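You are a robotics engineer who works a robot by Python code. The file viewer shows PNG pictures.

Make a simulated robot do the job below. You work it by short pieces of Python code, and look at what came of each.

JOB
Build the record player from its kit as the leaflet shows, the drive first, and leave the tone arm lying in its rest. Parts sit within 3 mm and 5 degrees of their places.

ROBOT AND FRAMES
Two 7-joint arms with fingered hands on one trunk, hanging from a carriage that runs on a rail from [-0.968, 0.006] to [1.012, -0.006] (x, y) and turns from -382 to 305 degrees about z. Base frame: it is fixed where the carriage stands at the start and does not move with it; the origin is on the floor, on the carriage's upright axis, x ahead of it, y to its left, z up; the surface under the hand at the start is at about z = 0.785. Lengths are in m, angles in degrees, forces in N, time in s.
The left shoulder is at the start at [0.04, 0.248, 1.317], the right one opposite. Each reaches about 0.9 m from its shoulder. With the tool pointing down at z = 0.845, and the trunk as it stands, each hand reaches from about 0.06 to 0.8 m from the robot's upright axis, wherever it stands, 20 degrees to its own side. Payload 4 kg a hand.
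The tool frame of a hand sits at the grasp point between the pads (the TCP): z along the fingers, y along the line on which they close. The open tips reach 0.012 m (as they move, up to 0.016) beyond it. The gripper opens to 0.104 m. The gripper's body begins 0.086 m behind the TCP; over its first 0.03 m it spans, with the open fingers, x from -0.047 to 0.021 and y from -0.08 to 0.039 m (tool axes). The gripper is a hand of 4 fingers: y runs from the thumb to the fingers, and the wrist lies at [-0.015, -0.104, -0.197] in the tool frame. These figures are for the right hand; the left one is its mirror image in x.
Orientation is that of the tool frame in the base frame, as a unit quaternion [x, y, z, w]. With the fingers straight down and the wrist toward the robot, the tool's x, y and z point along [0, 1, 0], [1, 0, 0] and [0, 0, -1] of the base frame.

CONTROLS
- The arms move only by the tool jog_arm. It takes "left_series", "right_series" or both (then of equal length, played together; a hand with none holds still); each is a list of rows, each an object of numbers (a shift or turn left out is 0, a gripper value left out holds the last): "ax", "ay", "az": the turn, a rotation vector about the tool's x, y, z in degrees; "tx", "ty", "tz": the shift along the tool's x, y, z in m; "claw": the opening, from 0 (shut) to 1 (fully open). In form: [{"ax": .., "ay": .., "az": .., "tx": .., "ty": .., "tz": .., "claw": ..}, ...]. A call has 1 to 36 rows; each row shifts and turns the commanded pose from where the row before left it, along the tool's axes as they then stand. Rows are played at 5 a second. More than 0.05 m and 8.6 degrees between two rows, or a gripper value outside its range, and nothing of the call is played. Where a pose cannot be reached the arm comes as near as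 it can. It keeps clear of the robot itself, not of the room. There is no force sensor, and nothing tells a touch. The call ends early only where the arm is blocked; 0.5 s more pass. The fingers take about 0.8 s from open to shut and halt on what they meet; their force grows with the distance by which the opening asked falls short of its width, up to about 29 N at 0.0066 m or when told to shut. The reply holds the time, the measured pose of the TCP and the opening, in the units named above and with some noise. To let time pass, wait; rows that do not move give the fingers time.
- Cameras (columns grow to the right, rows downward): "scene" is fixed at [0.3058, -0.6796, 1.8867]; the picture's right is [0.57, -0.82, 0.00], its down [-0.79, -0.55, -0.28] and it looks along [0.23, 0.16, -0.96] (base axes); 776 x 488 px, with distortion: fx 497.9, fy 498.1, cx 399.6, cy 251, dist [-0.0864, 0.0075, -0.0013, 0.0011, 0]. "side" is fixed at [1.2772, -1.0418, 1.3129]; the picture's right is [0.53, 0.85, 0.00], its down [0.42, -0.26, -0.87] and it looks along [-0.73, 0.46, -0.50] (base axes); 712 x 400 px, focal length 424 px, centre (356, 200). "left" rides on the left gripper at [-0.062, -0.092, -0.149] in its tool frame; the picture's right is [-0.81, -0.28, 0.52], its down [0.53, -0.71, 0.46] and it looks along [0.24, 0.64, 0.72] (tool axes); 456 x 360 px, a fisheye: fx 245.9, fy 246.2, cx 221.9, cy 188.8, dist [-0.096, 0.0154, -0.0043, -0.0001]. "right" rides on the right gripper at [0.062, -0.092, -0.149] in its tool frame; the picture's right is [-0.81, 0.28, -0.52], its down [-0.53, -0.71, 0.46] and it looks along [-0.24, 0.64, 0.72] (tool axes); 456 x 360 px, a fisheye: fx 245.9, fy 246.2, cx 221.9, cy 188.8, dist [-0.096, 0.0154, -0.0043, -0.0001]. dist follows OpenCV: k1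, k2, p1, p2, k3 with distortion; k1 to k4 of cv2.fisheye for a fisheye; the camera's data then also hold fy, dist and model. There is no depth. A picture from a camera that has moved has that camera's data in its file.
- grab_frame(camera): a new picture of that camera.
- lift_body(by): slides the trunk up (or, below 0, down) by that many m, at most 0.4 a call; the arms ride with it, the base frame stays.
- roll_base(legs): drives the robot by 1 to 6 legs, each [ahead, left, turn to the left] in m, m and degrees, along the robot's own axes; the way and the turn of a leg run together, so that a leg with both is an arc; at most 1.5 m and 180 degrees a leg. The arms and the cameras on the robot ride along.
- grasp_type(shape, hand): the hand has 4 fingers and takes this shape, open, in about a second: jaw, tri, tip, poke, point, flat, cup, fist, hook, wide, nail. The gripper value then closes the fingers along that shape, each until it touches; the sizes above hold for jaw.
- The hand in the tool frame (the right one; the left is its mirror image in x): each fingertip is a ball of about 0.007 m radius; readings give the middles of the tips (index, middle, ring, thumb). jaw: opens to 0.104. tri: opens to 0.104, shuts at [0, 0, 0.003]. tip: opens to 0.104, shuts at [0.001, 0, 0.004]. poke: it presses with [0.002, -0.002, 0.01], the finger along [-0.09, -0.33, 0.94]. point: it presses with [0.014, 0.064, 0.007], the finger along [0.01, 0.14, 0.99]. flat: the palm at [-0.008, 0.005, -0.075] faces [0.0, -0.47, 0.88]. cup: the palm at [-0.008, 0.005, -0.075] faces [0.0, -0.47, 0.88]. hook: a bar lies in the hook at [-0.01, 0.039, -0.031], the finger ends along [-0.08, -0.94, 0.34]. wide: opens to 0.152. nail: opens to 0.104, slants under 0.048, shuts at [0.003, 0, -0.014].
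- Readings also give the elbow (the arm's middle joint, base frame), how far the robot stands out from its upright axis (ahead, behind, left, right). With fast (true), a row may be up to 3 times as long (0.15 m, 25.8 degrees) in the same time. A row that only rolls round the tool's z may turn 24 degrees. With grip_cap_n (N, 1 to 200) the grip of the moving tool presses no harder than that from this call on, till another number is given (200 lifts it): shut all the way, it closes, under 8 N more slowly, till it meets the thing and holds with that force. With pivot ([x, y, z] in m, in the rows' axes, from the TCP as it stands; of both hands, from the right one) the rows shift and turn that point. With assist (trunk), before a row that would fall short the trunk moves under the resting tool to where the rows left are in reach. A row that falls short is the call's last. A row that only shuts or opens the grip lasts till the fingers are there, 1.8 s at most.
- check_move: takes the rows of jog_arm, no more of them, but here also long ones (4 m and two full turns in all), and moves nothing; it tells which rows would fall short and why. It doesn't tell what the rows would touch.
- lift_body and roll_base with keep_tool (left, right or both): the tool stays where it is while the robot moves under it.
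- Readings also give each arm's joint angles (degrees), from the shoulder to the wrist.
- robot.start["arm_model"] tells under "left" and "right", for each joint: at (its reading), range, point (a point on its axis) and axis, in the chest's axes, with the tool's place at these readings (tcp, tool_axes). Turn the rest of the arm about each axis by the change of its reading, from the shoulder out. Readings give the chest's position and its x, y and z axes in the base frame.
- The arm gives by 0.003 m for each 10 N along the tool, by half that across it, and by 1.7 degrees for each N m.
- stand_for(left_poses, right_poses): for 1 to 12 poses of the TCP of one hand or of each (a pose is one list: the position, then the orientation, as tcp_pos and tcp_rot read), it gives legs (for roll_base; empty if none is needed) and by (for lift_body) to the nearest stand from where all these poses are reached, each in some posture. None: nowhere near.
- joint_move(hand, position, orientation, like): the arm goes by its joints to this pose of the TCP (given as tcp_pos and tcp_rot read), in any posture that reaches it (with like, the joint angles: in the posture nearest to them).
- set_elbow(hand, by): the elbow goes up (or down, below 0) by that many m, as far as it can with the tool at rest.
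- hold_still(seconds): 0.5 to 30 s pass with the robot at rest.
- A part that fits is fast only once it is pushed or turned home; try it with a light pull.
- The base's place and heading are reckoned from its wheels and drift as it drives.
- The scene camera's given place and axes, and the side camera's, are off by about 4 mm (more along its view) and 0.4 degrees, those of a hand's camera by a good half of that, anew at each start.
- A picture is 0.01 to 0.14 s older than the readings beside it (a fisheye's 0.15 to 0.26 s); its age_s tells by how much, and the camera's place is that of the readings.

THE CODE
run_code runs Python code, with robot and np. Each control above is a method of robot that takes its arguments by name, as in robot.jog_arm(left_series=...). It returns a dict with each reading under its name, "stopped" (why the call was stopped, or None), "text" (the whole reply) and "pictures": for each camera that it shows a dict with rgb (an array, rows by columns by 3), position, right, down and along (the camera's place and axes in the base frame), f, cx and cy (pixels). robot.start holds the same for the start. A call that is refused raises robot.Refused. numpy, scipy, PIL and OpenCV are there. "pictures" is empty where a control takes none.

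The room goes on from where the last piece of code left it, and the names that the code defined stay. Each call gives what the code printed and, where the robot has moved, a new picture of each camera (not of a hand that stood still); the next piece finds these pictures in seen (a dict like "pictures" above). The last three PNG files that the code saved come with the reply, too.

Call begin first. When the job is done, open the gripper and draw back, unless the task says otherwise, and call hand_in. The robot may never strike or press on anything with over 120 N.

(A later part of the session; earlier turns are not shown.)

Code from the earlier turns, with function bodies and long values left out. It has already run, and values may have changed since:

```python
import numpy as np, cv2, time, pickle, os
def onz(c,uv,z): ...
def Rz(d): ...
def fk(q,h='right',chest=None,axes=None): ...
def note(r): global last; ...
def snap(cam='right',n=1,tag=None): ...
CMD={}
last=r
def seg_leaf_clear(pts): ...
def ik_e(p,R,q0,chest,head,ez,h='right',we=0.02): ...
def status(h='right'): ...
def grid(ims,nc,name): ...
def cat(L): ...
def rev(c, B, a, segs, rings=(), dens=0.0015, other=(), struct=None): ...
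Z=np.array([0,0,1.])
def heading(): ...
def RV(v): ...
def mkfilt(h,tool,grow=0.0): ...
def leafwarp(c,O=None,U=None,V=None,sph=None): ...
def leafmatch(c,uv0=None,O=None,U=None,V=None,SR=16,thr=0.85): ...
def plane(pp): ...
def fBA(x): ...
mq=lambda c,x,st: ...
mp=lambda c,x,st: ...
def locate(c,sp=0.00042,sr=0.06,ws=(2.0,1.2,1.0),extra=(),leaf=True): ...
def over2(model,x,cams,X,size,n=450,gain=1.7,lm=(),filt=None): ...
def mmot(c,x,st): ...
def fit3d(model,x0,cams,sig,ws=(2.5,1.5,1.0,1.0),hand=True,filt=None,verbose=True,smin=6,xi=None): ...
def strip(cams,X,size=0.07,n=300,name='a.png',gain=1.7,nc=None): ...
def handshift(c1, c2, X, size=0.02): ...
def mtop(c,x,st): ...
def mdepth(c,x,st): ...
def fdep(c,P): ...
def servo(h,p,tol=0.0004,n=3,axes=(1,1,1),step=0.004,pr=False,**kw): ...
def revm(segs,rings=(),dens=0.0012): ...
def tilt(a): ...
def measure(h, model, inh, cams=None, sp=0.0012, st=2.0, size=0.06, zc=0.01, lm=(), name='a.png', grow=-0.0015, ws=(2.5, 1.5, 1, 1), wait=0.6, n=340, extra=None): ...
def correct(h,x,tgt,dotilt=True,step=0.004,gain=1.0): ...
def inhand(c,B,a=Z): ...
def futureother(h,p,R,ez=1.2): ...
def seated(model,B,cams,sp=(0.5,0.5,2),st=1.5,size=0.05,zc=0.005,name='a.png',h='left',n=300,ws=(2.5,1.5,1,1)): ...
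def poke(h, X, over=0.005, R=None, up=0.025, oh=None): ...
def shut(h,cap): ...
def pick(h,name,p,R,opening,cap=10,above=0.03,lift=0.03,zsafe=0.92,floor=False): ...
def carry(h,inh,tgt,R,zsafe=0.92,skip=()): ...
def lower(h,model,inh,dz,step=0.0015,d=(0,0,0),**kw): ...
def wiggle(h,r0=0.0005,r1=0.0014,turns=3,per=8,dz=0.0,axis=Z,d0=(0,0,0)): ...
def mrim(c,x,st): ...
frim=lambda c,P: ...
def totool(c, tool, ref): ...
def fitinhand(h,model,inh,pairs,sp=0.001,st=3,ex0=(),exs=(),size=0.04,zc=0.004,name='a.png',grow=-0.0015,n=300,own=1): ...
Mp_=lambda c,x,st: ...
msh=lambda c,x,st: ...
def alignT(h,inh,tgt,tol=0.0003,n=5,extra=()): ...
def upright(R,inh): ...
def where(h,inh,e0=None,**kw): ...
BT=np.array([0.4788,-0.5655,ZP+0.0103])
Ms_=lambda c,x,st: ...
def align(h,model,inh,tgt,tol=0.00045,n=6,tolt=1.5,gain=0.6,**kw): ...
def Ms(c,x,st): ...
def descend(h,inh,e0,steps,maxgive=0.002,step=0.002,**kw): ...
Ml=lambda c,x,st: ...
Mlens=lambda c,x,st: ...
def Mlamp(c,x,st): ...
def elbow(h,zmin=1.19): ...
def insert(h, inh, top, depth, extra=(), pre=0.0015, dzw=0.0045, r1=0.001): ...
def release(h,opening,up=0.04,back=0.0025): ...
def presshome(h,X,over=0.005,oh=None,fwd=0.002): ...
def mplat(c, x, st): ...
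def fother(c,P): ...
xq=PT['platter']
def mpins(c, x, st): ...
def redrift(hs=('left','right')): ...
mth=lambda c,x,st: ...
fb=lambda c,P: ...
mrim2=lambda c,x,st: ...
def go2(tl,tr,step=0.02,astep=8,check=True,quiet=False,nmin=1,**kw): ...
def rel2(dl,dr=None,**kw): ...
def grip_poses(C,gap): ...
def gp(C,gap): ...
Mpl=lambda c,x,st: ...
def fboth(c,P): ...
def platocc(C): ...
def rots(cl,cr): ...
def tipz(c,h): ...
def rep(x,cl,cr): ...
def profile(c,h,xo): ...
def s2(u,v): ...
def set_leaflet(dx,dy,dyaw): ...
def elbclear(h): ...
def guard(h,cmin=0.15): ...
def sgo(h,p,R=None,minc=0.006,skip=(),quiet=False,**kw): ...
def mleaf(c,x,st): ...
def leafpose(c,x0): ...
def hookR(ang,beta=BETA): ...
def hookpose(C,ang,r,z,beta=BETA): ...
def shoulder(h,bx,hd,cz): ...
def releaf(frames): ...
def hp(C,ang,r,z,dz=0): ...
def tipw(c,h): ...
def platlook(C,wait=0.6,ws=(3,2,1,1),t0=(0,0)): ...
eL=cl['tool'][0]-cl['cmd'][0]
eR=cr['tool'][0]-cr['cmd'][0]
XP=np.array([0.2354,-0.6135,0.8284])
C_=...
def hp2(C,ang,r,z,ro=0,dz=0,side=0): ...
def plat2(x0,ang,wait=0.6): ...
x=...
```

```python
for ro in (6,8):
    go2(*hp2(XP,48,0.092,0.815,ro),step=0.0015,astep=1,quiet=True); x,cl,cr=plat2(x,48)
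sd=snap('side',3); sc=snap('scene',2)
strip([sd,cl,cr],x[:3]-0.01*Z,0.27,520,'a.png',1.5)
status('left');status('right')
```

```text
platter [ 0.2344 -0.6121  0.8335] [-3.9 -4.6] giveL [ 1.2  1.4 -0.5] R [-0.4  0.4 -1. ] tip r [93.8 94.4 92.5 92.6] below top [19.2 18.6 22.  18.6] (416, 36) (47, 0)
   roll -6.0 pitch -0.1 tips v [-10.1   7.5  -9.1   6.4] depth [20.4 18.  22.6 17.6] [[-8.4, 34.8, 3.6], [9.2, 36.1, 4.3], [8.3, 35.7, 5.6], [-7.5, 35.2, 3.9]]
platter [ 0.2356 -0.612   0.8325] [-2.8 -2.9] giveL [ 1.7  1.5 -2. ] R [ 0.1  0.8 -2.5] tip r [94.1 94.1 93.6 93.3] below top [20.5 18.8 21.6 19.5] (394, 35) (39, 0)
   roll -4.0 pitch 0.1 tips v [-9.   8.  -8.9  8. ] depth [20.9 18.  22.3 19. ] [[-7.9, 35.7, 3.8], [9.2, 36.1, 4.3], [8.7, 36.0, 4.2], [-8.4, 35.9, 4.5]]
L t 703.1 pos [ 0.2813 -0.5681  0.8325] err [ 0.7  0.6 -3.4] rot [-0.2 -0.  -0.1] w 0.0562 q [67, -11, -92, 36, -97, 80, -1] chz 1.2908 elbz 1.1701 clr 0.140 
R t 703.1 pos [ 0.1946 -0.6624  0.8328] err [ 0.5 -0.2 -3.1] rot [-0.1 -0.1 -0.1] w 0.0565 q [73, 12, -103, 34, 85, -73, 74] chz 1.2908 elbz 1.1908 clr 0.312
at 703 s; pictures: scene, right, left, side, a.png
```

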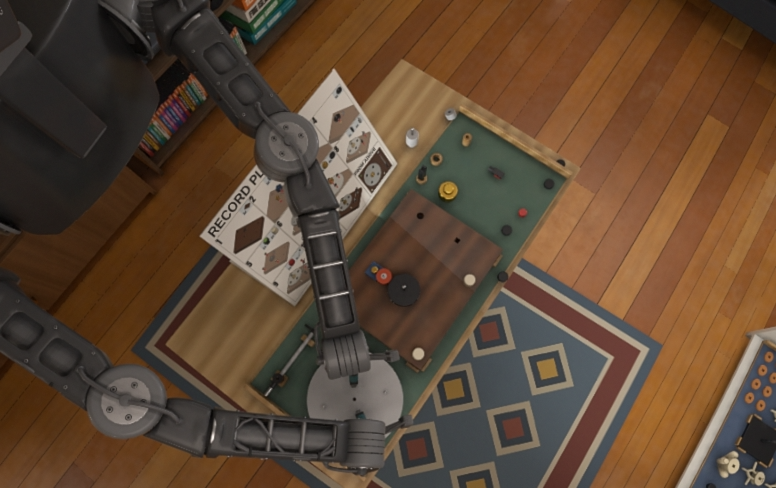

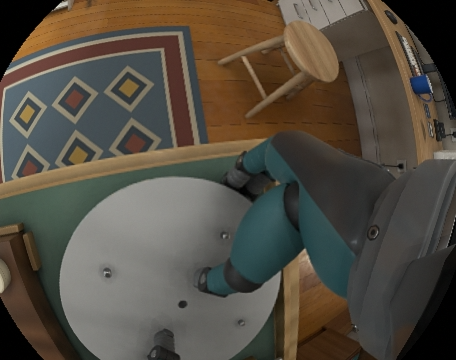

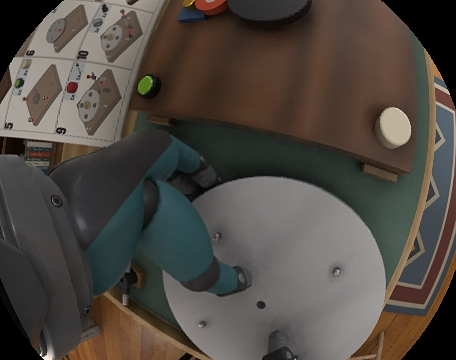

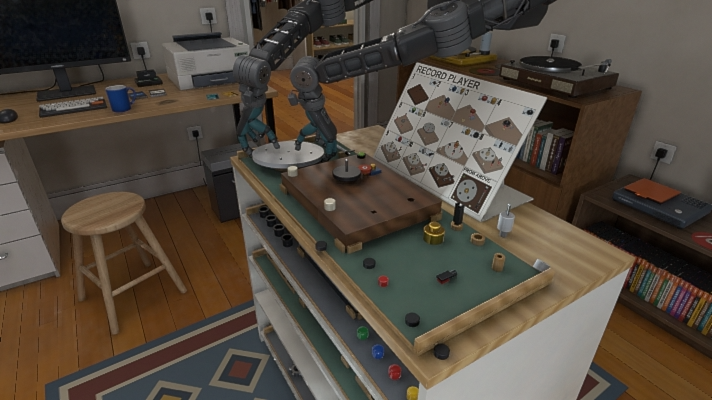

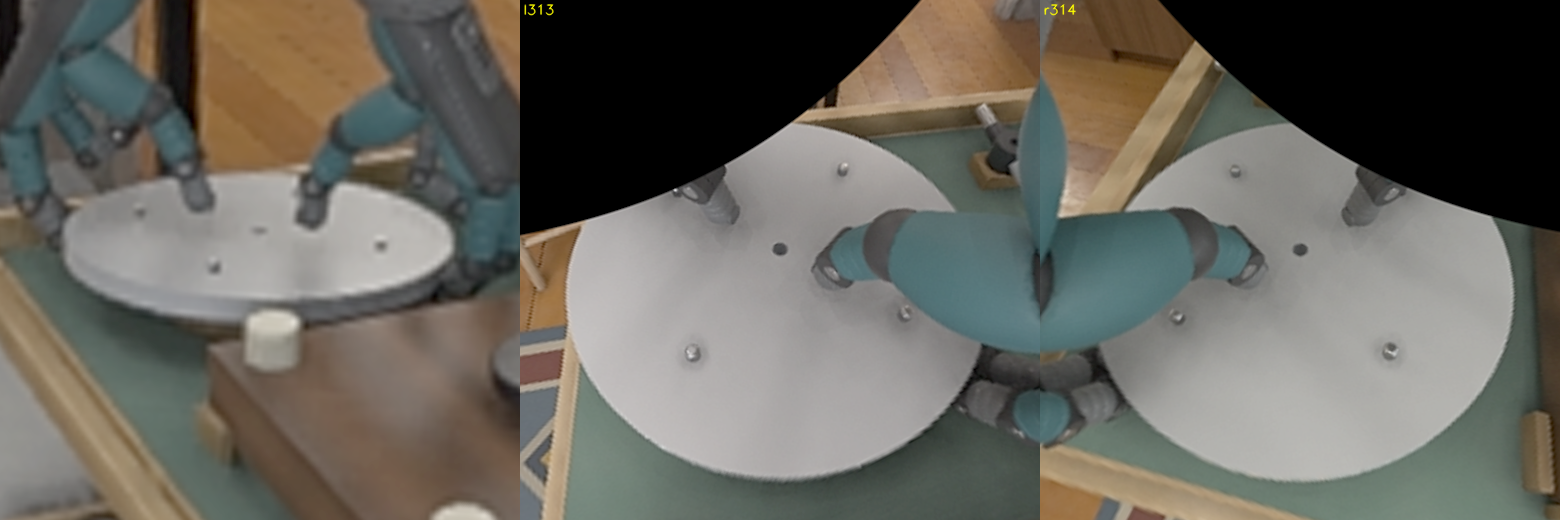

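```python
for z_,ro in ((0.817,8),(0.819,8),(0.819,10)):
    go2(*hp2(XP,48,0.092,z_,ro),step=0.0015,astep=1,quiet=True); x,cl,cr=plat2(x,48)
status('left');status('right')
```

```text
platter [ 0.2352 -0.6121  0.8354] [-2.9 -3. ] giveL [ 1.8  1.4 -1. ] R [-0.5  0.6 -1.2] tip r [94.9 93.7 93.8 93.4] below top [21.4 18.2 21.2 18.6] (423, 36) (44, 0)
   roll -4.2 pitch 0.1 tips v [-11.5   6.5  -8.6   9.1] depth [22.  17.5 21.9 18.1] [[-10.2, 36.2, 4.3], [8.1, 35.3, 4.1], [8.5, 36.0, 4.2], [-9.4, 35.6, 4.3]]
platter [ 0.2345 -0.6117  0.8371] [-2.8 -3.5] giveL [ 1.2  2.  -1.2] R [-1.1  0.7 -1.4] tip r [93.9 94.1 92.5 94. ] below top [20.4 17.7 20.7 18.7] (431, 36) (46, 0)
   roll -4.5 pitch -0.3 tips v [-10.2   7.6  -9.9   8. ] depth [21.6 17.6 20.9 17.5] [[-8.8, 35.0, 4.2], [9.2, 35.3, 3.8], [9.5, 34.3, 4.6], [-8.5, 36.0, 4.1]]
platter [ 0.2359 -0.6128  0.8374] [0.3 0.1] giveL [ 1.6  1.  -1.1] R [-1.   1.1 -1.2] tip r [93.3 93.5 94.2 93.8] below top [21.5 18.7 21.6 18.5] (398, 38) (41, 0)
   roll 0.3 pitch -0.2 tips v [-8.9  8.1 -7.5  9.7] depth [21.8 19.  21.2 18.2] [[-8.5, 35.4, 4.6], [8.8, 35.7, 4.6], [9.0, 36.5, 3.8], [-8.5, 36.0, 4.1]]
L t 708.1 pos [ 0.2819 -0.568   0.8376] err [ 0.7  1.2 -2.2] rot [-0.2  0.  -0.1] w 0.0572 q [67, -11, -91, 36, -96, 81, -3] chz 1.2908 elbz 1.1664 clr 0.141 
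R t 708.1 pos [ 0.1945 -0.6624  0.8387] err [-0.1  0.3 -1.1] rot [ 0.3 -0.   0.1] w 0.0569 q [73, 9, -103, 28, 85, -75, 72] chz 1.2908 elbz 1.191 clr 0.301
at 708 s; pictures: scene, right, left, side
```

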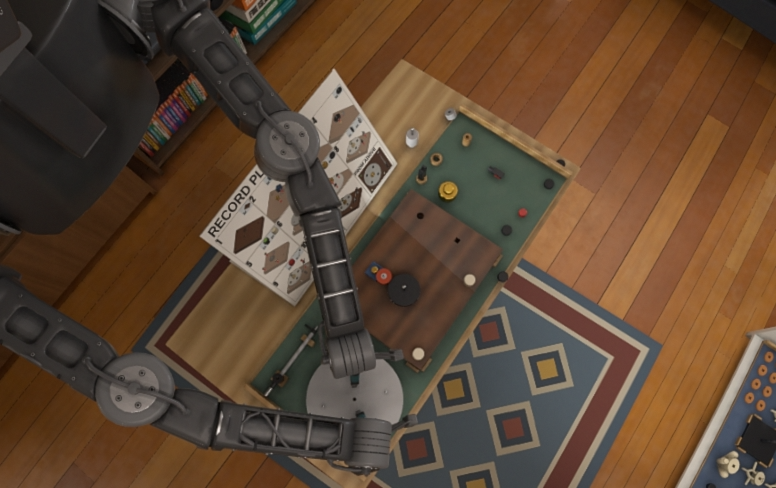

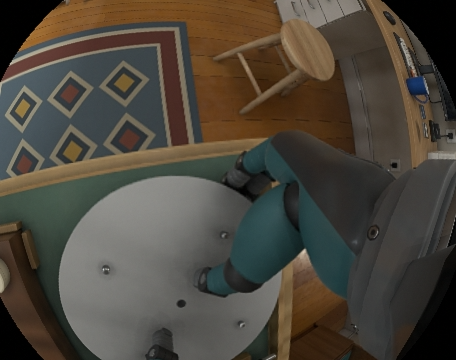

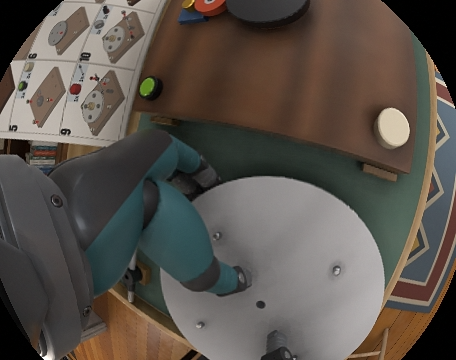

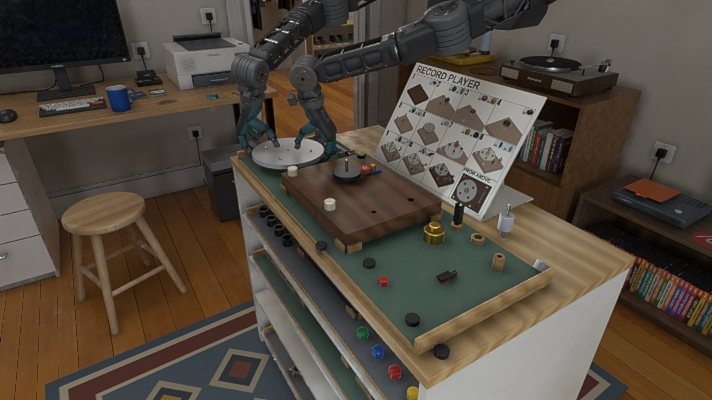

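```python
ch=np.array(last['chest position'])
for cz in (1.29,1.33,1.37):
    print('cz',cz)
    ql=np.array(last['left_joint angles'],float); qr=np.array(last['right_joint angles'],float)
    for t,z_ in ((0,0.897),(0.33,0.897),(0.66,0.897),(1,0.897),(1,0.852)):
        C=XP+(BT-XP)*t; ang=48-23*t; tl,tr=hp2(C,ang,0.092,z_,10); c_=np.r_[ch[:2],cz]
        ql,e1=ik_e(*tl,ql,c_,heading(),1.2,'left',we=0.005); qr,e2=ik_e(*tr,qr,c_,heading(),1.2,'right',we=0.005)
        pl=fk(ql,'left',c_,last['chest axes'])[2]; pr_=fk(qr,'right',c_,last['chest axes'])[2]
        print(t,z_,np.round(ql),round(e1,4),pl[3].round(2),round(seg_leaf_clear(pl[1:]),3),'|',np.round(qr),round(e2,4),pr_[3].round(2),round(seg_leaf_clear(pr_[1:]),3))
print(robot.start['arm_model']['left']['range'],robot.start['arm_model']['right']['range'])
```

```text
cz 1.29
0 0.897 [ 74.  -5. -89.  49. -94.  88.   4.] 0.0 [ 0.54 -0.32  1.2 ] 0.172 | [ 73.  18. -80.  46.  66. -90.  77.] 0.0 [ 0.04 -0.38  1.2 ] 0.332
0.33 0.897 [ 74.  10. -89.  64. -94.  89.  -3.] 0.0 [ 0.63 -0.32  1.2 ] 0.171 | [ 73.  11. -82.  45.  68. -92.  91.] 0.0 [ 0.07 -0.38  1.2 ] 0.312
0.66 0.897 [ 73.  22. -88.  73. -96.  91. -14.] 0.0 [ 0.69 -0.3   1.2 ] 0.166 | [ 73.   2. -83.  41.  69. -93. 102.] 0.0 [ 0.12 -0.38  1.2 ] 0.28
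1 0.897 [ 71.  33. -85.  77. -99.  92. -29.] 0.0 [ 0.74 -0.27  1.2 ] 0.158 | [ 72. -12. -75.  27.  63. -94. 110.] 0.0 [ 0.2  -0.36  1.2 ] 0.228
1 0.852 [ 73.  31. -94.  72. -95.  85. -30.] 0.0 [ 0.73 -0.27  1.2 ] 0.161 | [ 72. -19. -90.  12.  76. -85. 104.] 0.0036 [ 0.24 -0.33  1.2 ] 0.197
cz 1.33
0 0.897 [  65.   -8.  -77.   44. -109.   90.    0.] 0.0 [ 0.52 -0.31  1.2 ] 0.171 | [ 67.  14. -72.  39.  57. -88.  73.] 0.0 [ 0.05 -0.37  1.21] 0.332
0.33 0.897 [  66.    8.  -81.   60. -104.   90.   -6.] 0.0 [ 0.61 -0.31  1.2 ] 0.172 | [ 64.   6. -65.  39.  50. -92.  85.] 0.0 [ 0.1  -0.37  1.2 ] 0.298
0.66 0.897 [  65.   20.  -80.   69. -105.   92.  -17.] 0.0 [ 0.68 -0.29  1.2 ] 0.165 | [ 65.  -3. -65.  33.  49. -93.  96.] 0.0 [ 0.15 -0.36  1.2 ] 0.263
1 0.897 [  63.   30.  -77.   73. -107.   93.  -31.] 0.0 [ 0.73 -0.26  1.2 ] 0.156 | [ 72. -19. -90.  12.  76. -86. 104.] 0.0025 [ 0.24 -0.34  1.24] 0.23
1 0.852 [  64.   28.  -85.   67. -104.   85.  -33.] 0.0 [ 0.72 -0.27  1.2 ] 0.158 | [ 68. -19. -88.  11.  72. -81. 104.] 0.0137 [ 0.23 -0.33  1.22] 0.212
cz 1.37
0 0.897 [  60.  -12.  -70.   35. -119.   87.   -5.] 0.0 [ 0.5  -0.3   1.22] 0.186 | [ 65.   9. -73.  29.  57. -82.  70.] 0.0 [ 0.08 -0.37  1.24] 0.332
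0.33 0.897 [  57.    4.  -70.   54. -118.   92.  -11.] 0.0 [ 0.59 -0.29  1.2 ] 0.164 | [ 61.   0. -54.  28.  38. -88.  80.] 0.0 [ 0.13 -0.36  1.23] 0.289
0.66 0.897 [  56.   17.  -70.   64. -116.   93.  -21.] 0.0 [ 0.66 -0.27  1.2 ] 0.159 | [ 63. -13. -39.  15.  22. -86.  88.] 0.0 [ 0.19 -0.35  1.25] 0.257
1 0.897 [  54.   26.  -67.   68. -118.   94.  -35.] 0.0 [ 0.71 -0.25  1.2 ] 0.152 | [ 68. -19. -89.  11.  73. -82. 104.] 0.0124 [ 0.23 -0.33  1.26] 0.246
1 0.852 [  55.   24.  -74.   61. -114.   87.  -37.] 0.0 [ 0.7  -0.25  1.2 ] 0.153 | [ 63. -19. -76.  10.  57. -78. 104.] 0.0257 [ 0.23 -0.32  1.24] 0.226
[[-66.0, 170.0], [-23.0, 147.0], [-147.0, 147.0], [2.0, 144.0], [-164.0, 164.0], [-115.0, 115.0], [-172.0, 172.0]] [[-66.0, 170.0], [-23.0, 147.0], [-147.0, 147.0], [2.0, 144.0], [-164.0, 164.0], [-115.0, 115.0], [-172.0, 172.0]]
at 708 s; pictures: none, as the robot has not moved
```

```python
for sd_,ro,stp in ((0.008,10,0.008),(-0.004,10,0.012),(0,10,0.008),(0,11,0.002),(0,9,0.002),(0,10,0.002)):
    go2(*hp2(XP,48,0.092,0.819,ro,side=sd_),step=stp,astep=1,quiet=True); x,cl,cr=plat2(x,48)
status('left');status('right')
```

```text
platter [ 0.2361 -0.6107  0.8363] [1.8 4.3] giveL [ 1.6  1.4 -1. ] R [-0.7  0.5 -0.8] tip r [92.3 93.6 95.  96.7] below top [20.1 17.5 21.  17.1] (355, 38) (19, 0)
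   roll 4.4 pitch 1.5 tips v [-1.7 15.7 -1.4 16. ] depth [17.5 16.2 23.3 20.7] [[-8.3, 36.0, 4.1], [9.3, 36.2, 4.4], [9.3, 36.1, 5.0], [-8.5, 36.0, 4.1]]
platter [ 0.2388 -0.6123  0.8421] [-0.4  2.8] giveL [ 2.   1.  -1.2] R [-0.5  1.3 -2.2] tip r [92.8 91.8 95.7 95.5] below top [26.  23.4 27.  24.3] (413, 39) (48, 0)
   roll 1.8 pitch 2.1 tips v [-12.5   6.1  -9.7   7.3] depth [22.2 20.2 30.1 28. ] [[-9.5, 36.1, 3.6], [9.3, 36.1, 4.3], [8.7, 35.9, 3.8], [-8.5, 36.0, 4.1]]
platter [ 0.2355 -0.6126  0.8384] [-0.8  1.3] giveL [ 1.3  1.3 -0.6] R [-0.5  0.4 -1.7] tip r [93.4 93.6 93.5 93. ] below top [21.2 18.4 22.5 18.6] (405, 39) (40, 0)
   roll 0.4 pitch 1.4 tips v [-8.7  8.9 -8.2  8.7] depth [18.8 16.1 24.7 21. ] [[-8.2, 35.0, 4.0], [9.6, 35.3, 4.1], [8.5, 35.5, 3.7], [-8.9, 34.6, 3.3]]
platter [ 0.236  -0.6126  0.8371] [0.2 0.2] giveL [ 1.7  1.9 -1.5] R [-0.8  1.1 -1.4] tip r [93.3 93.2 93.3 93.8] below top [20.6 17.9 21.4 18.2] (396, 39) (40, 0)
   roll 0.3 pitch -0.0 tips v [-8.1  9.6 -8.5  9. ] depth [20.6 18.  21.3 18.2] [[-8.0, 34.5, 3.9], [9.9, 34.6, 4.7], [9.6, 35.4, 4.1], [-8.2, 35.8, 4.1]]
platter [ 0.2362 -0.6122  0.8374] [-1.7 -1.9] giveL [ 2.4  1.3 -0.9] R [ 0.1  1.  -1.6] tip r [95.  94.3 93.3 93. ] below top [22.6 17.9 21.6 18.7] (427, 39) (44, 0)
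   roll -2.5 pitch 0.0 tips v [-10.1   7.8  -9.2   8.1] depth [23.  17.5 22.  18.4] [[-9.4, 37.3, 5.1], [9.0, 36.0, 3.8], [9.6, 35.4, 4.1], [-7.9, 35.2, 4.1]]
platter [ 0.2359 -0.6124  0.8372] [-0.8 -1.2] giveL [ 1.8  1.4 -0.7] R [-0.1  1.1 -1.7] tip r [93.8 94.4 93.2 94. ] below top [20.9 17.4 22.  18.8] (407, 39) (41, 0)
   roll -1.4 pitch -0.2 tips v [-9.3  8.1 -9.1  9.2] depth [21.6 17.6 21.9 18.1] [[-8.8, 35.6, 4.6], [9.0, 36.0, 3.8], [9.7, 35.8, 4.2], [-8.9, 36.4, 3.8]]
L t 717.2 pos [ 0.2812 -0.5682  0.838 ] err [ 0.   1.  -1.8] rot [-0.   0.1  0.1] w 0.0566 q [67, -11, -91, 35, -96, 81, -3] chz 1.2908 elbz 1.1719 clr 0.142 
R t 717.2 pos [ 0.1951 -0.6624  0.8373] err [ 0.5  0.3 -2.5] rot [0.2 0.  0.1] w 0.0576 q [73, 9, -102, 28, 84, -75, 72] chz 1.2908 elbz 1.1875 clr 0.301
at 717 s; pictures: scene, side
```

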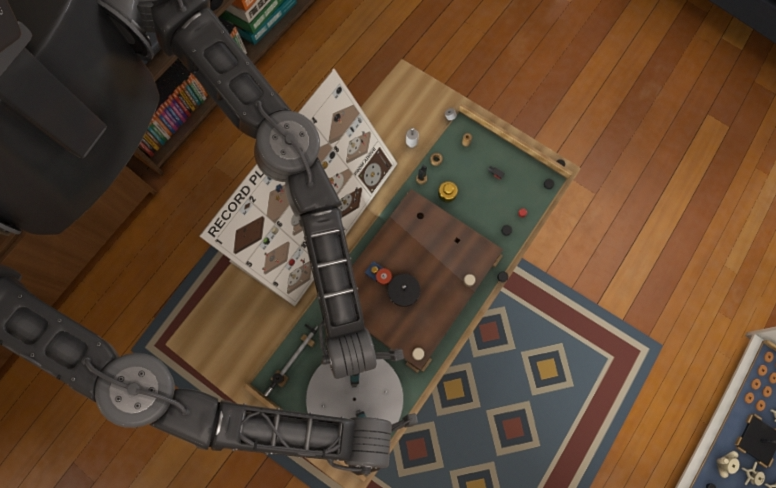

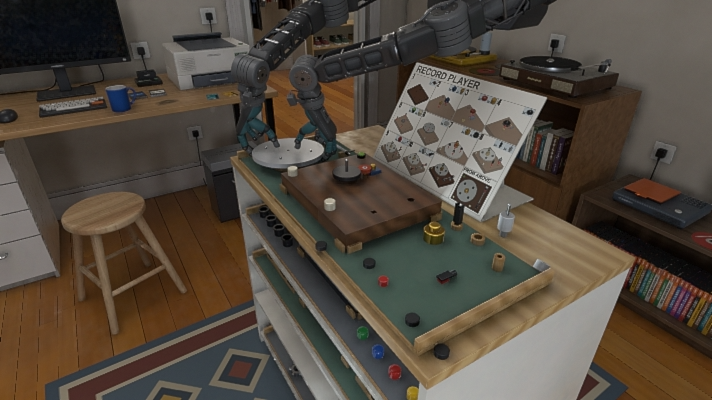

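```python
go2(*hp2(XP,48,0.092,0.819,11),step=0.002,astep=1,quiet=True); x,cl,cr=plat2(x,48)
def toolshift(x,c0,c1=None):
    # guess of the platter from the hands' readings
    m=lambda r:(np.array(r['left_tcp_pos'])+np.array(r['right_tcp_pos']))/2
    y=x.copy(); y[:3]+=m(last)-m(c0['read']); return y
def liftb(by):
    z0=last['chest position'][2]; r=note(robot.lift_body(by=float(by)))
    if r['stopped']: print('STOP',r['stopped'])
    for h in('left','right'): CMD[h]=(CMD[h][0]+by*Z,CMD[h][1])
    print('lift',by,'chest',z0,'->',last['chest position'][2],'t',last['clock'])
for by in (0.012,0.03):
    liftb(by); x[2]+=by; x,cl,cr=plat2(x,48)
status('left');status('right')
```

```text
platter [ 0.2359 -0.6126  0.8375] [-0.3 -0.6] giveL [ 1.9  1.4 -1.1] R [-0.8  0.8 -1.5] tip r [93.5 93.5 93.1 94.1] below top [21.  17.2 20.9 18.3] (403, 40) (36, 0)
   roll -0.6 pitch -0.2 tips v [-7.9  8.2 -8.3  9.9] depth [21.4 17.4 20.7 17.9] [[-7.3, 35.1, 4.3], [9.3, 34.7, 3.8], [9.1, 34.6, 3.4], [-9.3, 35.8, 3.9]]
lift 0.012 chest 1.2908 -> 1.3016 t 719.5
platter [ 0.2365 -0.613   0.8498] [0.5 0.5] giveL [ 1.8  1.4 -0.7] R [-0.1  0.6 -1.3] tip r [93.9 94.  93.8 94.2] below top [22.1 17.2 22.1 18.2] (485, 43) (72, 0)
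   roll 0.6 pitch -0.0 tips v [-8.5  8.9 -6.9  8.8] depth [22.1 17.4 22.  18.2] [[-8.9, 36.0, 4.8], [9.1, 35.3, 3.5], [8.2, 36.1, 4.1], [-8.0, 35.9, 3.3]]
lift 0.03 chest 1.3016 -> 1.3321 t 721.3
platter [ 0.2361 -0.6126  0.8796] [ 0.1 -0.2] giveL [ 1.8  1.7 -0.7] R [-0.7  1.  -1.4] tip r [94.4 94.3 93.8 94. ] below top [19.5 18.3 21.7 19.3] (592, 43) (120, 0)
   roll -0.1 pitch -0.2 tips v [-9.1  8.4 -8.2  9.9] depth [19.9 18.7 21.3 18.9] [[-8.7, 35.0, 2.5], [8.7, 36.1, 4.4], [9.4, 35.7, 3.6], [-8.8, 36.2, 4.6]]
L t 722.1 pos [ 0.2834 -0.5687  0.8809] err [ 2.   0.7 -0.8] rot [-0.   0.1 -0.1] w 0.0563 q [67, -11, -91, 35, -96, 81, -4] chz 1.3321 elbz 1.2066 clr 0.179 
R t 722.1 pos [ 0.1941 -0.6635  0.8808] err [-0.8 -0.5 -0.9] rot [ 0.3 -0.1  0. ] w 0.0565 q [73, 6, -106, 24, 88, -76, 70] chz 1.3321 elbz 1.2293 clr 0.316
at 722 s; pictures: scene, right, left, side
```

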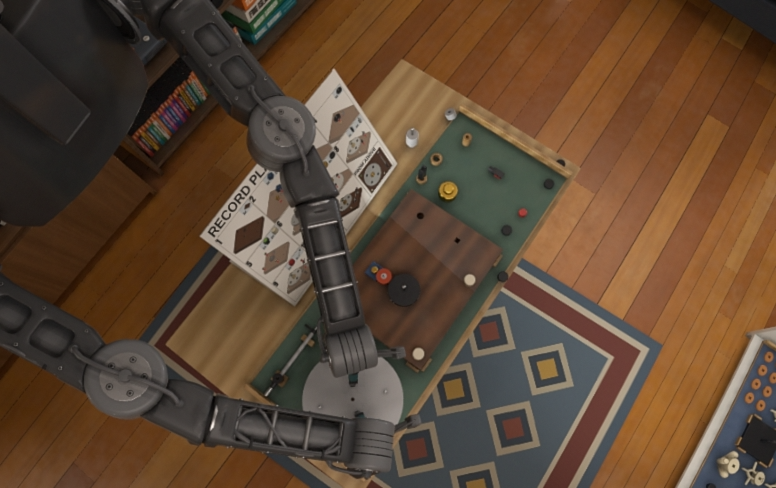

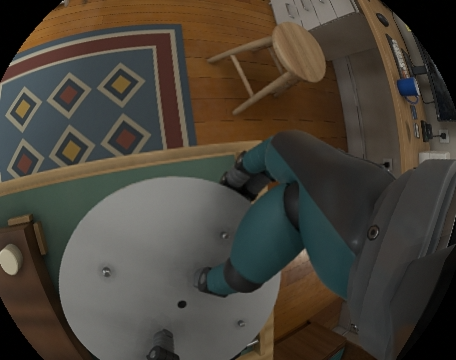

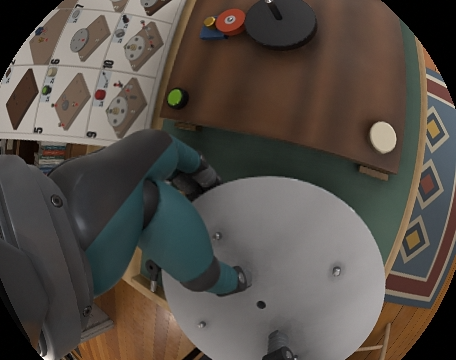

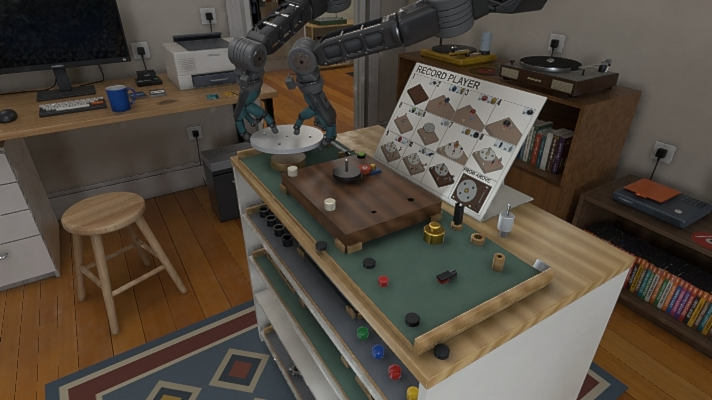

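```python
liftb(0.04); x[2]+=0.04; x,cl,cr=plat2(x,48)
def rollx(dx):
    # run along the rail with the arms riding; CMD is shifted by the base's own reading
    b0=np.array(last['robot x, y, heading'],float); h=np.radians(b0[2]); d=np.array([dx,-0.012/1.98*dx])
    leg=[float(d@[np.cos(h),np.sin(h)]),float(d@[-np.sin(h),np.cos(h)]),0.0]; t0=last['clock']
    r=note(robot.roll_base(legs=[leg])); b1=np.array(last['robot x, y, heading'],float); Q=Rz(b1[2]-b0[2])
    for hh in('left','right'): CMD[hh]=(np.r_[b1[:2],0]+Q@(CMD[hh][0]-np.r_[b0[:2],0]),Q@CMD[hh][1])
    print('roll',b0,'->',b1,r['stopped'],'dt',round(last['clock']-t0,1)); return np.r_[b1[:2]-b0[:2],0]
d=rollx(0.03); x[:3]+=d; x,cl,cr=plat2(x,48)
status('left');status('right')
```

```text
lift 0.04 chest 1.3321 -> 1.3716 t 723.2
platter [ 0.2363 -0.6124  0.9196] [-0.4 -0.8] giveL [ 2.1  1.7 -0.6] R [-0.4  0.9 -1.4] tip r [93.7 94.4 94.  94.1] below top [20.3 18.8 21.7 19.3] (655, 47) (135, 0)
   roll -0.9 pitch -0.2 tips v [-9.3  8.6 -8.4  9.6] depth [20.8 19.  21.5 18.8] [[-8.8, 34.8, 3.7], [9.0, 36.4, 4.9], [9.4, 35.7, 3.6], [-8.8, 36.2, 4.6]]
roll [  0.3129  -0.0043 -83.2   ] -> [  0.341   -0.0028 -83.2   ] None dt 2.4
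platter [ 0.2666 -0.6127  0.9181] [0.9 1.1] giveL [ 4.   0.4 -2.2] R [ 1.6 -0.5 -2.9] tip r [94.  94.5 93.1 93.8] below top [22.  18.9 20.8 18. ] (688, 45) (148, 0)
   roll 1.5 pitch 0.1 tips v [-8.4  9.1 -7.7 10.8] depth [21.7 19.  20.8 18.4] [[-8.7, 35.9, 4.9], [9.0, 36.4, 4.9], [8.9, 34.7, 3.2], [-9.8, 35.4, 3.7]]
L t 727.3 pos [ 0.3126 -0.5682  0.9195] err [ 3.1 -0.3 -2.2] rot [-0.3  0.2 -0.1] w 0.0577 q [67, -10, -90, 35, -96, 81, -4] chz 1.3712 elbz 1.2462 clr 0.215 
R t 727.3 pos [ 0.225  -0.6633  0.9196] err [ 2.  -1.8 -2.1] rot [ 0.4 -0.1  0.1] w 0.0561 q [73, 6, -106, 22, 88, -76, 69] chz 1.3712 elbz 1.2701 clr 0.318
at 728 s; pictures: scene, right, left, side
```

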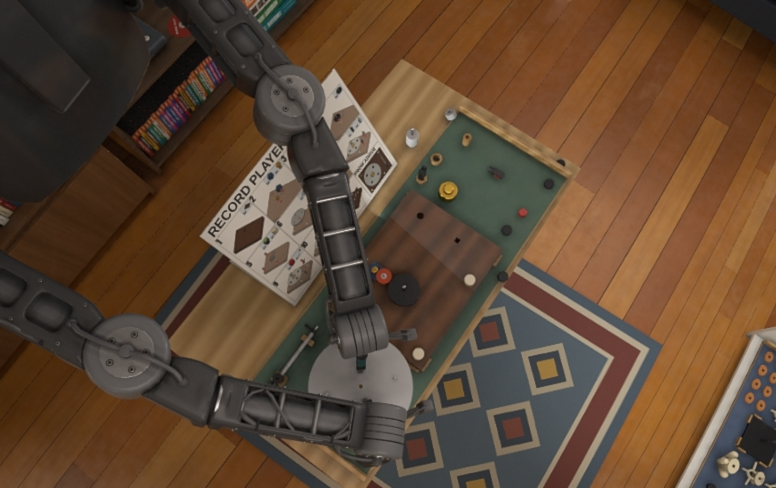

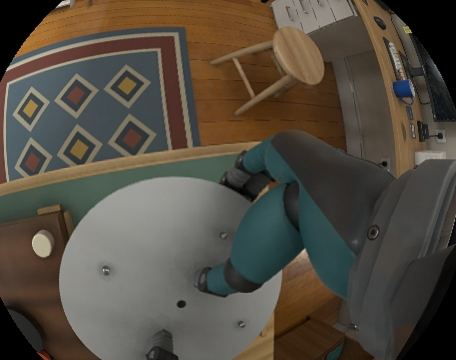

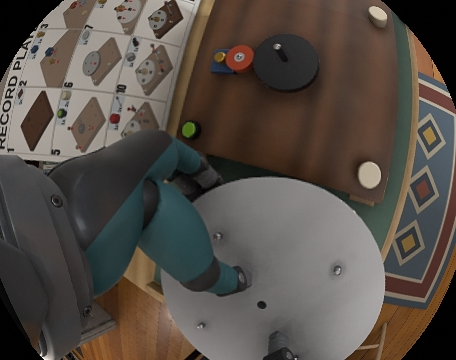

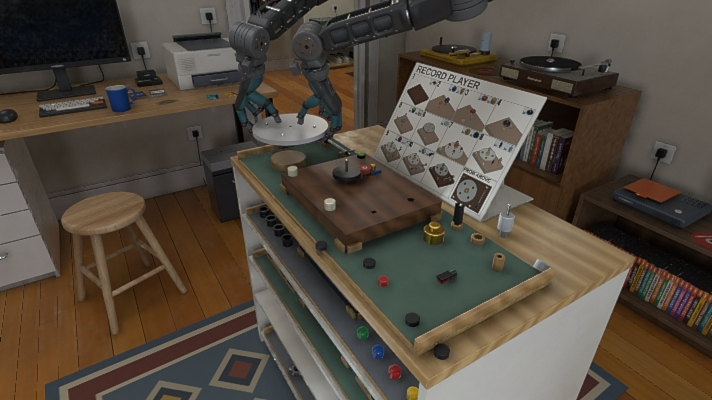

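```python
for hh in('left','right'): CMD[hh]=(CMD[hh][0]+np.array([0.0019,-0.0017,0]),CMD[hh][1])
def rollx(dx):
    h=np.radians(last['robot x, y, heading'][2]); d=np.array([dx,-0.012/1.98*dx]); t0=last['clock']
    r=note(robot.roll_base(legs=[[float(d@[np.cos(h),np.sin(h)]),float(d@[-np.sin(h),np.cos(h)]),0.0]]))
    for hh in('left','right'): CMD[hh]=(CMD[hh][0]+np.r_[d,0],CMD[hh][1])
    print('roll ->',last['robot x, y, heading'],r['stopped'],'dt',round(last['clock']-t0,1)); return np.r_[d,0]
def holdok(x,cl,cr,ang):
    u=np.array([np.cos(np.radians(ang)),np.sin(np.radians(ang)),0]); v=np.cross(Z,u); T=np.vstack([tipw(cl,'left'),tipw(cr,'right')])-x[:3]
    r=np.linalg.norm(T[:,:2],axis=1)
    if r.max()>0.097 or abs((T@v).mean())>0.003 or np.hypot(*x[3:5])>4: raise RuntimeError('hold changed')
for dx in (0.06,0.07,0.07):
    d=rollx(dx); x[:3]+=d; x,cl,cr=plat2(x,48); holdok(x,cl,cr,48)
status('left');status('right')
```

```text
roll -> [0.4011, -0.004, -83.0] None dt 3.2
platter [ 0.3271 -0.6125  0.9174] [-0.3 -0.2] giveL [ 2.4  2.6 -3.6] R [ 0.4  1.2 -3.8] tip r [93.7 94.4 92.9 94.2] below top [21.7 19.6 21.5 18.8] (602, 41) (117, 0)
   roll -0.3 pitch 0.1 tips v [-9.6  7.3 -8.4  9.4] depth [21.6 19.3 21.8 18.9] [[-9.9, 35.1, 3.8], [7.1, 36.4, 4.3], [9.1, 34.6, 3.7], [-8.9, 35.9, 3.8]]
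roll -> [0.4705, 0.0011, -83.0] None dt 3.5
platter [ 0.3966 -0.612   0.915 ] [-1.  -0.6] giveL [ 2.4  2.9 -5.5] R [-0.1  2.  -4.7] tip r [94.5 94.5 93.9 94.3] below top [21.  17.7 20.  17.5] (447, 24) (61, 0)
   roll -1.1 pitch 0.3 tips v [-9.8  8.2 -6.9  9.4] depth [20.8 17.1 20.6 17.7] [[-9.4, 35.9, 3.2], [8.9, 36.1, 3.3], [7.6, 35.5, 3.3], [-8.9, 35.9, 3.8]]
roll -> [0.5409, -0.0051, -83.4] None dt 3.6
platter [ 0.4669 -0.6122  0.9135] [-0.1  0.3] giveL [ 2.8  3.  -6.8] R [ 0.  3. -6.] tip r [93.7 94.3 93.8 93.7] below top [21.  17.7 20.8 17.5] (563, 10) (163, 0)
   roll 0.2 pitch 0.3 tips v [-9.3  7.9 -7.6  9.9] depth [20.4 17.2 21.3 18. ] [[-8.7, 35.4, 3.6], [8.9, 36.1, 3.3], [8.9, 36.2, 3.5], [-8.9, 35.9, 3.8]]
L t 740.1 pos [ 0.5138 -0.5678  0.9143] err [ 2.4  3.  -7.4] rot [-0.6  0.5  0.1] w 0.0572 q [66, -10, -91, 36, -96, 80, -4] chz 1.372 elbz 1.2485 clr 0.217 
R t 740.1 pos [ 0.4252 -0.6622  0.915 ] err [ 0.3  2.2 -6.7] rot [ 1.  -0.8  0.1] w 0.0576 q [72, 5, -105, 20, 89, -76, 67] chz 1.372 elbz 1.2662 clr 0.252
at 740 s; pictures: scene, right, left, side
```

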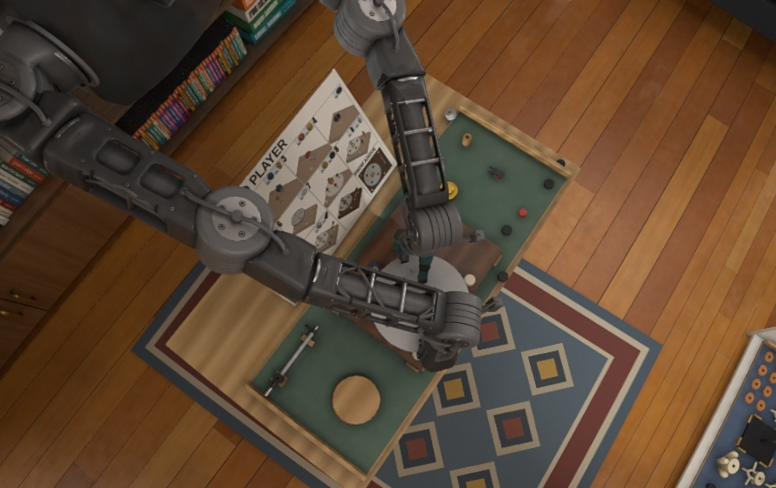

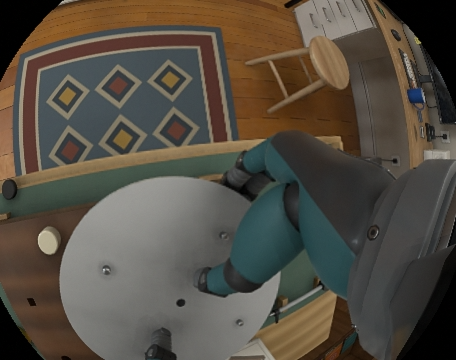

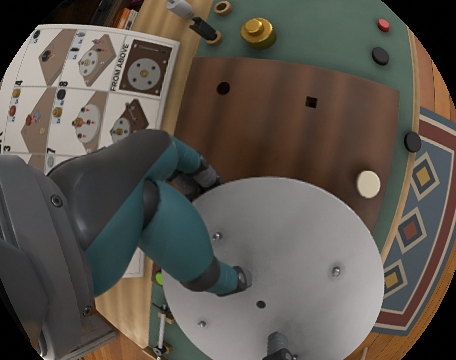

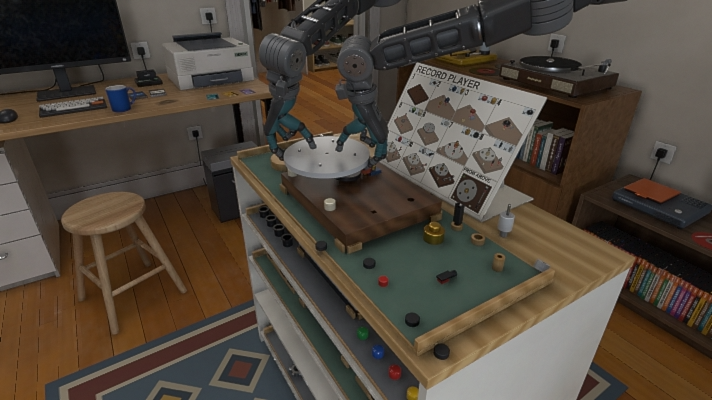

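```python
for hh,c in(('left',cl),('right',cr)):
    CMD[hh]=(c['tool'][0]+0.0013*Z,c['tool'][1])
    c2=dict(c); locate(c2,sp=0.002,sr=0.06,ws=(3,2,1.2,1),extra=platocc(x[:3])); print(hh,'wide',((c2['tool'][0]-c['avg'][0])*1e3).round(2),'narrow',((c['tool'][0]-c['avg'][0])*1e3).round(2),c2['q'])
def rigid(d,rv=(0,0,0),C=None,step=0.006,astep=2,**kw):
    Q=RV(rv); C=np.zeros(3) if C is None else np.asarray(C)[:3]; d=np.asarray(d,float)
    T=[(C+d+Q@(CMD[hh][0]-C),Q@CMD[hh][1]) for hh in('left','right')]
    go2(*T,step=step,astep=astep,quiet=True,**kw)
ang=48
tgt=np.array([0.4788,-0.5655,0.916]); d=(tgt-x[:3])/4
for i in range(4):
    rigid(d,(0,0,-5),x[:3],step=0.004,astep=1.5); ang-=5; x[:3]+=d; x,cl,cr=plat2(x,ang); holdok(x,cl,cr,ang)
    print(elbclear('left'),elbclear('right'))
    if min(elbclear('left'),elbclear('right'))<0.14: break
status('left');status('right')
```

```text
left wide [0.04 0.39 0.64] narrow [0.01 0.34 0.52] (562, 10, 0.07)
right wide [ 0.76  1.21 -0.59] narrow [ 0.51  0.91 -0.05] (164, 0, 0.08)
platter [ 0.4699 -0.6014  0.9149] [-0.7 -0.1] giveL [ 0.7 -1.9 -0.9] R [-1.2 -0.4 -0.9] tip r [94.3 93.5 92.8 94. ] below top [22.2 18.4 20.7 17.6] (555, 8) (165, 3)
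   roll -0.6 pitch 0.4 tips v [-10.4   7.9  -7.5  10.2] depth [21.7 17.8 21.4 18.1] [[-9.4, 36.4, 3.8], [9.3, 35.8, 3.9], [9.0, 35.0, 3.9], [-8.9, 35.9, 3.8]]
0.21823833500934037 0.2608346486720798
platter [ 0.4731 -0.5893  0.9146] [0.3 0.4] giveL [ 0.9 -1.  -1.5] R [-1.   0.6 -2. ] tip r [94.  94.1 93.2 93.8] below top [22.8 18.2 21.4 17.6] (564, 10) (218, 6)
   roll 0.4 pitch 0.1 tips v [-10.    6.3  -6.8  10.5] depth [22.6 18.  21.6 17.9] [[-9.5, 36.4, 5.1], [7.3, 36.0, 3.6], [8.8, 36.0, 4.1], [-8.9, 35.9, 3.8]]
0.21942638431410724 0.2666543202669856
platter [ 0.4769 -0.577   0.9162] [-1.  -0.3] giveL [ 1.6 -0.8 -0.5] R [ 0.2  0.4 -1.7] tip r [93.  93.9 93.6 94.2] below top [21.3 17.9 21.9 18.4] (570, 15) (330, 10)
   roll -1.0 pitch 0.3 tips v [-10.3   7.8  -6.7  10.3] depth [21.  17.3 22.4 18.7] [[-9.2, 35.0, 4.1], [9.2, 36.0, 3.6], [7.8, 36.2, 3.8], [-9.6, 36.3, 3.6]]
0.22233006615759243 0.27204946341146413
platter [ 0.4791 -0.5661  0.9166] [-0.3 -0.2] giveL [ 0.9 -1.3 -0.5] R [-0.2  0.  -1.5] tip r [93.7 94.1 92.9 93. ] below top [21.2 17.7 21.7 18.4] (595, 16) (336, 13)
   roll -0.4 pitch -0.0 tips v [-9.4  8.1 -6.9 10.5] depth [21.3 17.7 21.7 18.3] [[-8.6, 35.5, 4.2], [9.2, 35.9, 3.8], [8.0, 36.2, 4.0], [-9.7, 35.9, 4.3]]
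0.22565158654711479 0.2797539345053388
L t 748.8 pos [ 0.5387 -0.5405  0.9187] err [ 0.4 -1.2 -0.1] rot [-0.2 -0.  -0.1] w 0.0575 q [67, -1, -93, 50, -97, 82, -17] chz 1.3738 elbz 1.2471 clr 0.226 
R t 748.8 pos [ 0.4241 -0.5994  0.918 ] err [ 0.7 -1.3 -1.6] rot [-0.3 -0.1  0.2] w 0.0565 q [76, 24, -106, 60, 87, -77, 106] chz 1.3738 elbz 1.291 clr 0.282
at 749 s; pictures: scene, right, left, side
```

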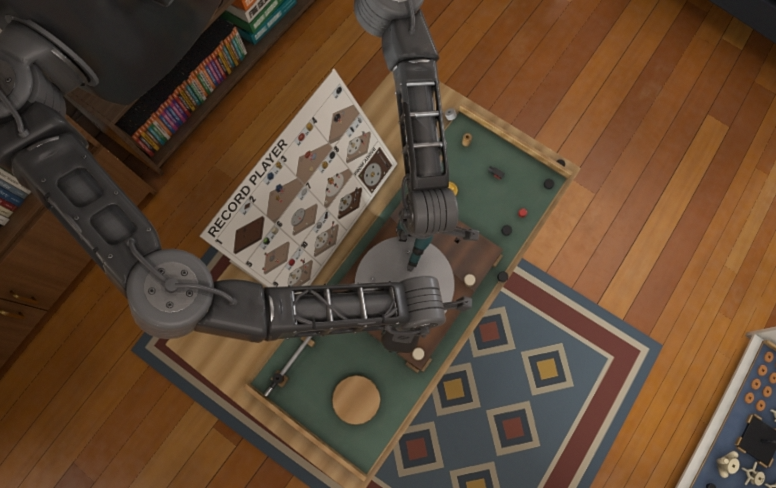

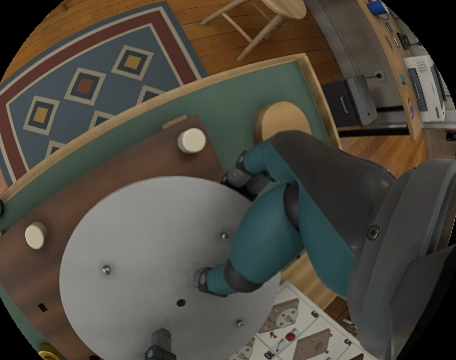

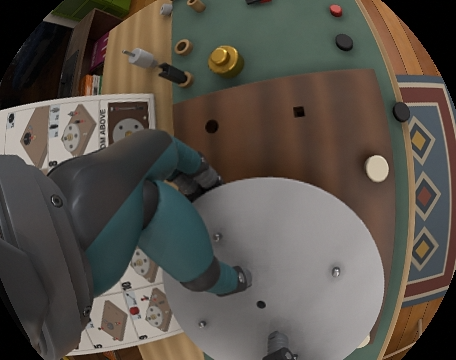

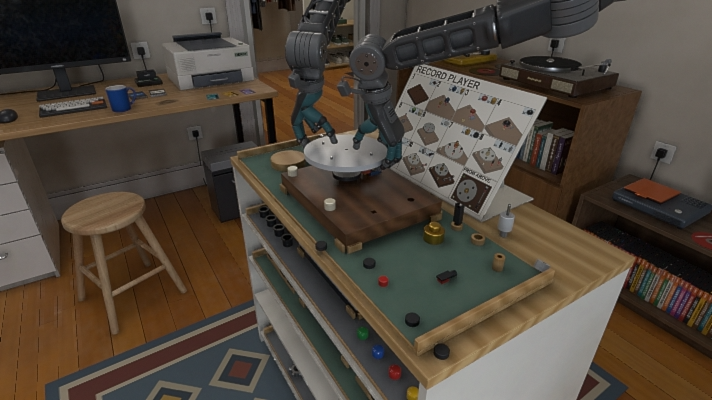

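```python
def pinfit(x,cams,a0,name='a.png'):
    global xq
    xq=x.copy(); Q=RV([x[3],x[4],0])
    def m(c,y,st):
        L_=[];S=[]
        for i in range(4):
            a=np.radians(y[1]+90*i); P,T,s_=rev(c,x[:3]+Q@(y[0]*np.array([np.cos(a),np.sin(a),0])),Q@Z,[(0,y[2],y[3])],dens=0.001,struct=None if st is None else st[i]); L_.append((P,T)); S.append(s_)
        return (*cat(L_),S)
    y=fit3d(m,[0.0655,a0,0.005,0.0026],cams,[0.002,3,0.002,0.0005],filt=fboth,ws=(3,2,1.5,1))
    print('pins r %.4f ang %.2f h %.4f rad %.4f'%tuple(y))
    if name:
        ims=[]
        for c in cams:
            for i in range(4):
                a=np.radians(y[1]+90*i); ims+=over2(m,y,[c],x[:3]+Q@(y[0]*np.array([np.cos(a),np.sin(a),0]))+0.003*Z,0.03,n=170,gain=1.3)
        grid(ims,8,name)
    return y
for c in (cl,cr):
    P=[onz(c,uv,x[2]+0.003) for uv in ([(337,271),(217,237),(202,324)] if c is cl else [(107,270),(225,236),(240,323)])]
    print([(round(np.degrees(np.arctan2(p[1]-x[1],p[0]-x[0]))%90,1),round(np.linalg.norm((p-x[:3])[:2]),4)) for p in P])
y=pinfit(x,[cl,cr],24)
```

```text
[(np.float64(27.8), np.float64(0.0673)), (np.float64(28.1), np.float64(0.0656)), (np.float64(28.2), np.float64(0.0651))]
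[(np.float64(28.6), np.float64(0.0653)), (np.float64(27.4), np.float64(0.0654)), (np.float64(27.6), np.float64(0.0664))]
  fit n [23, 46] med 0.32
pins r 0.0640 ang 24.75 h 0.0072 rad 0.0020
at 749 s; pictures: a.png
```

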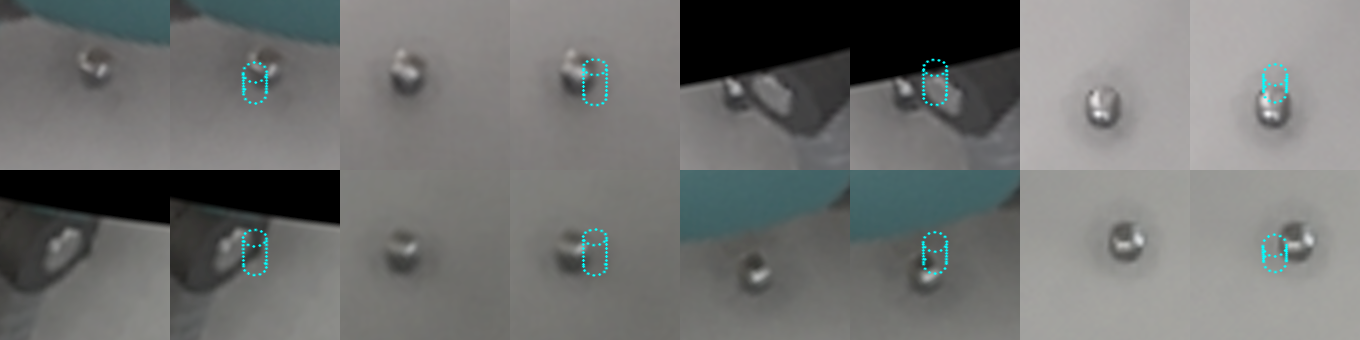

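```python
y=pinfit(x,[cl,cr],28,name=None)
dy=45-y[1]
for i in range(3):
    rigid((0,0,0),(0,0,dy/3),x[:3],step=0.004,astep=1.5); ang+=dy/3; x,cl,cr=plat2(x,ang); holdok(x,cl,cr,ang)
y=pinfit(x,[cl,cr],45)
SP=np.array([0.4788,-0.5655,0.890])
d=SP+0.0145*Z-x[:3]; rigid(d,step=0.003); x[:3]+=d; x,cl,cr=plat2(x,ang); print('off',((x[:3]-SP)*1e3).round(2))
status('left');status('right')
sd=snap('side',3); strip([sd,cl,cr],x[:3]-0.005*Z,0.06,400,'b.png',1.5)
```

```text
fit n [56, 39] med 0.31
pins r 0.0657 ang 28.25 h 0.0050 rad 0.0027
platter [ 0.4793 -0.5648  0.9169] [-1.2 -0.9] giveL [ 1.3 -0.3 -0.7] R [-0.4  0.5 -1.4] tip r [93.1 93.3 93.2 94.8] below top [21.4 18.2 22.7 18.6] (573, 14) (352, 11)
   roll -1.5 pitch -0.1 tips v [-9.5  7.3 -7.9  9.9] depth [21.7 18.2 22.7 18.2] [[-8.4, 34.9, 4.2], [8.7, 35.4, 4.0], [9.0, 35.9, 4.8], [-9.3, 36.7, 3.6]]
platter [ 0.4788 -0.5653  0.9168] [-0.  -0.4] giveL [ 0.7 -0.5 -0.3] R [-0.8  0.3 -1.8] tip r [94.4 93.5 93.3 92.7] below top [21.3 18.  22.3 18.6] (562, 12) (367, 6)
   roll -0.3 pitch -0.3 tips v [-10.5   7.2  -7.4   9.5] depth [21.8 18.3 21.9 18.1] [[-9.7, 36.0, 3.8], [8.4, 35.6, 4.2], [8.5, 35.9, 4.2], [-8.8, 35.0, 4.3]]
platter [ 0.4792 -0.5656  0.9163] [-0.7 -0.4] giveL [ 1.1 -1.3 -1.6] R [-0.5  0.3 -0.8] tip r [93.5 93.1 93.3 93.8] below top [22.1 18.9 20.6 17. ] (548, 10) (325, 3)
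   roll -0.8 pitch 0.2 tips v [-9.9  6.9 -7.9  8.8] depth [21.9 18.4 21.1 17.2] [[-8.7, 35.7, 4.1], [8.4, 35.6, 4.2], [9.0, 35.9, 3.9], [-8.0, 36.0, 3.4]]
  fit n [52, 39] med 0.23
pins r 0.0661 ang 45.04 h 0.0041 rad 0.0025
platter [ 0.4789 -0.5659  0.9043] [-0.8 -0.7] giveL [ 0.4 -1.3 -0.8] R [-0.1 -0.4 -2.2] tip r [92.4 93.6 92.3 93.9] below top [21.  17.9 20.8 18.2] (521, 11) (292, 4)
   roll -1.1 pitch 0.0 tips v [-9.1  7.4 -8.   8.3] depth [21.1 17.7 21.1 18.2] [[-8.7, 35.1, 4.4], [8.1, 36.3, 3.8], [8.5, 34.5, 3.7], [-8.0, 36.0, 3.4]]
off [ 0.14 -0.37 14.25]
L t 757.1 pos [ 0.5271 -0.5253  0.9063] err [-0.7 -2.1 -0.7] rot [-0.2  0.1 -0.1] w 0.057 q [65, 1, -93, 56, -98, 79, 3] chz 1.3738 elbz 1.2322 clr 0.215 
R t 757.1 pos [ 0.4344 -0.6148  0.905 ] err [-0.3 -2.1 -2.8] rot [-0.3 -0.1  0.1] w 0.0564 q [74, 18, -106, 50, 84, -75, 87] chz 1.3738 elbz 1.2768 clr 0.268
at 757 s; pictures: scene, right, left, side, a.png, b.png
```

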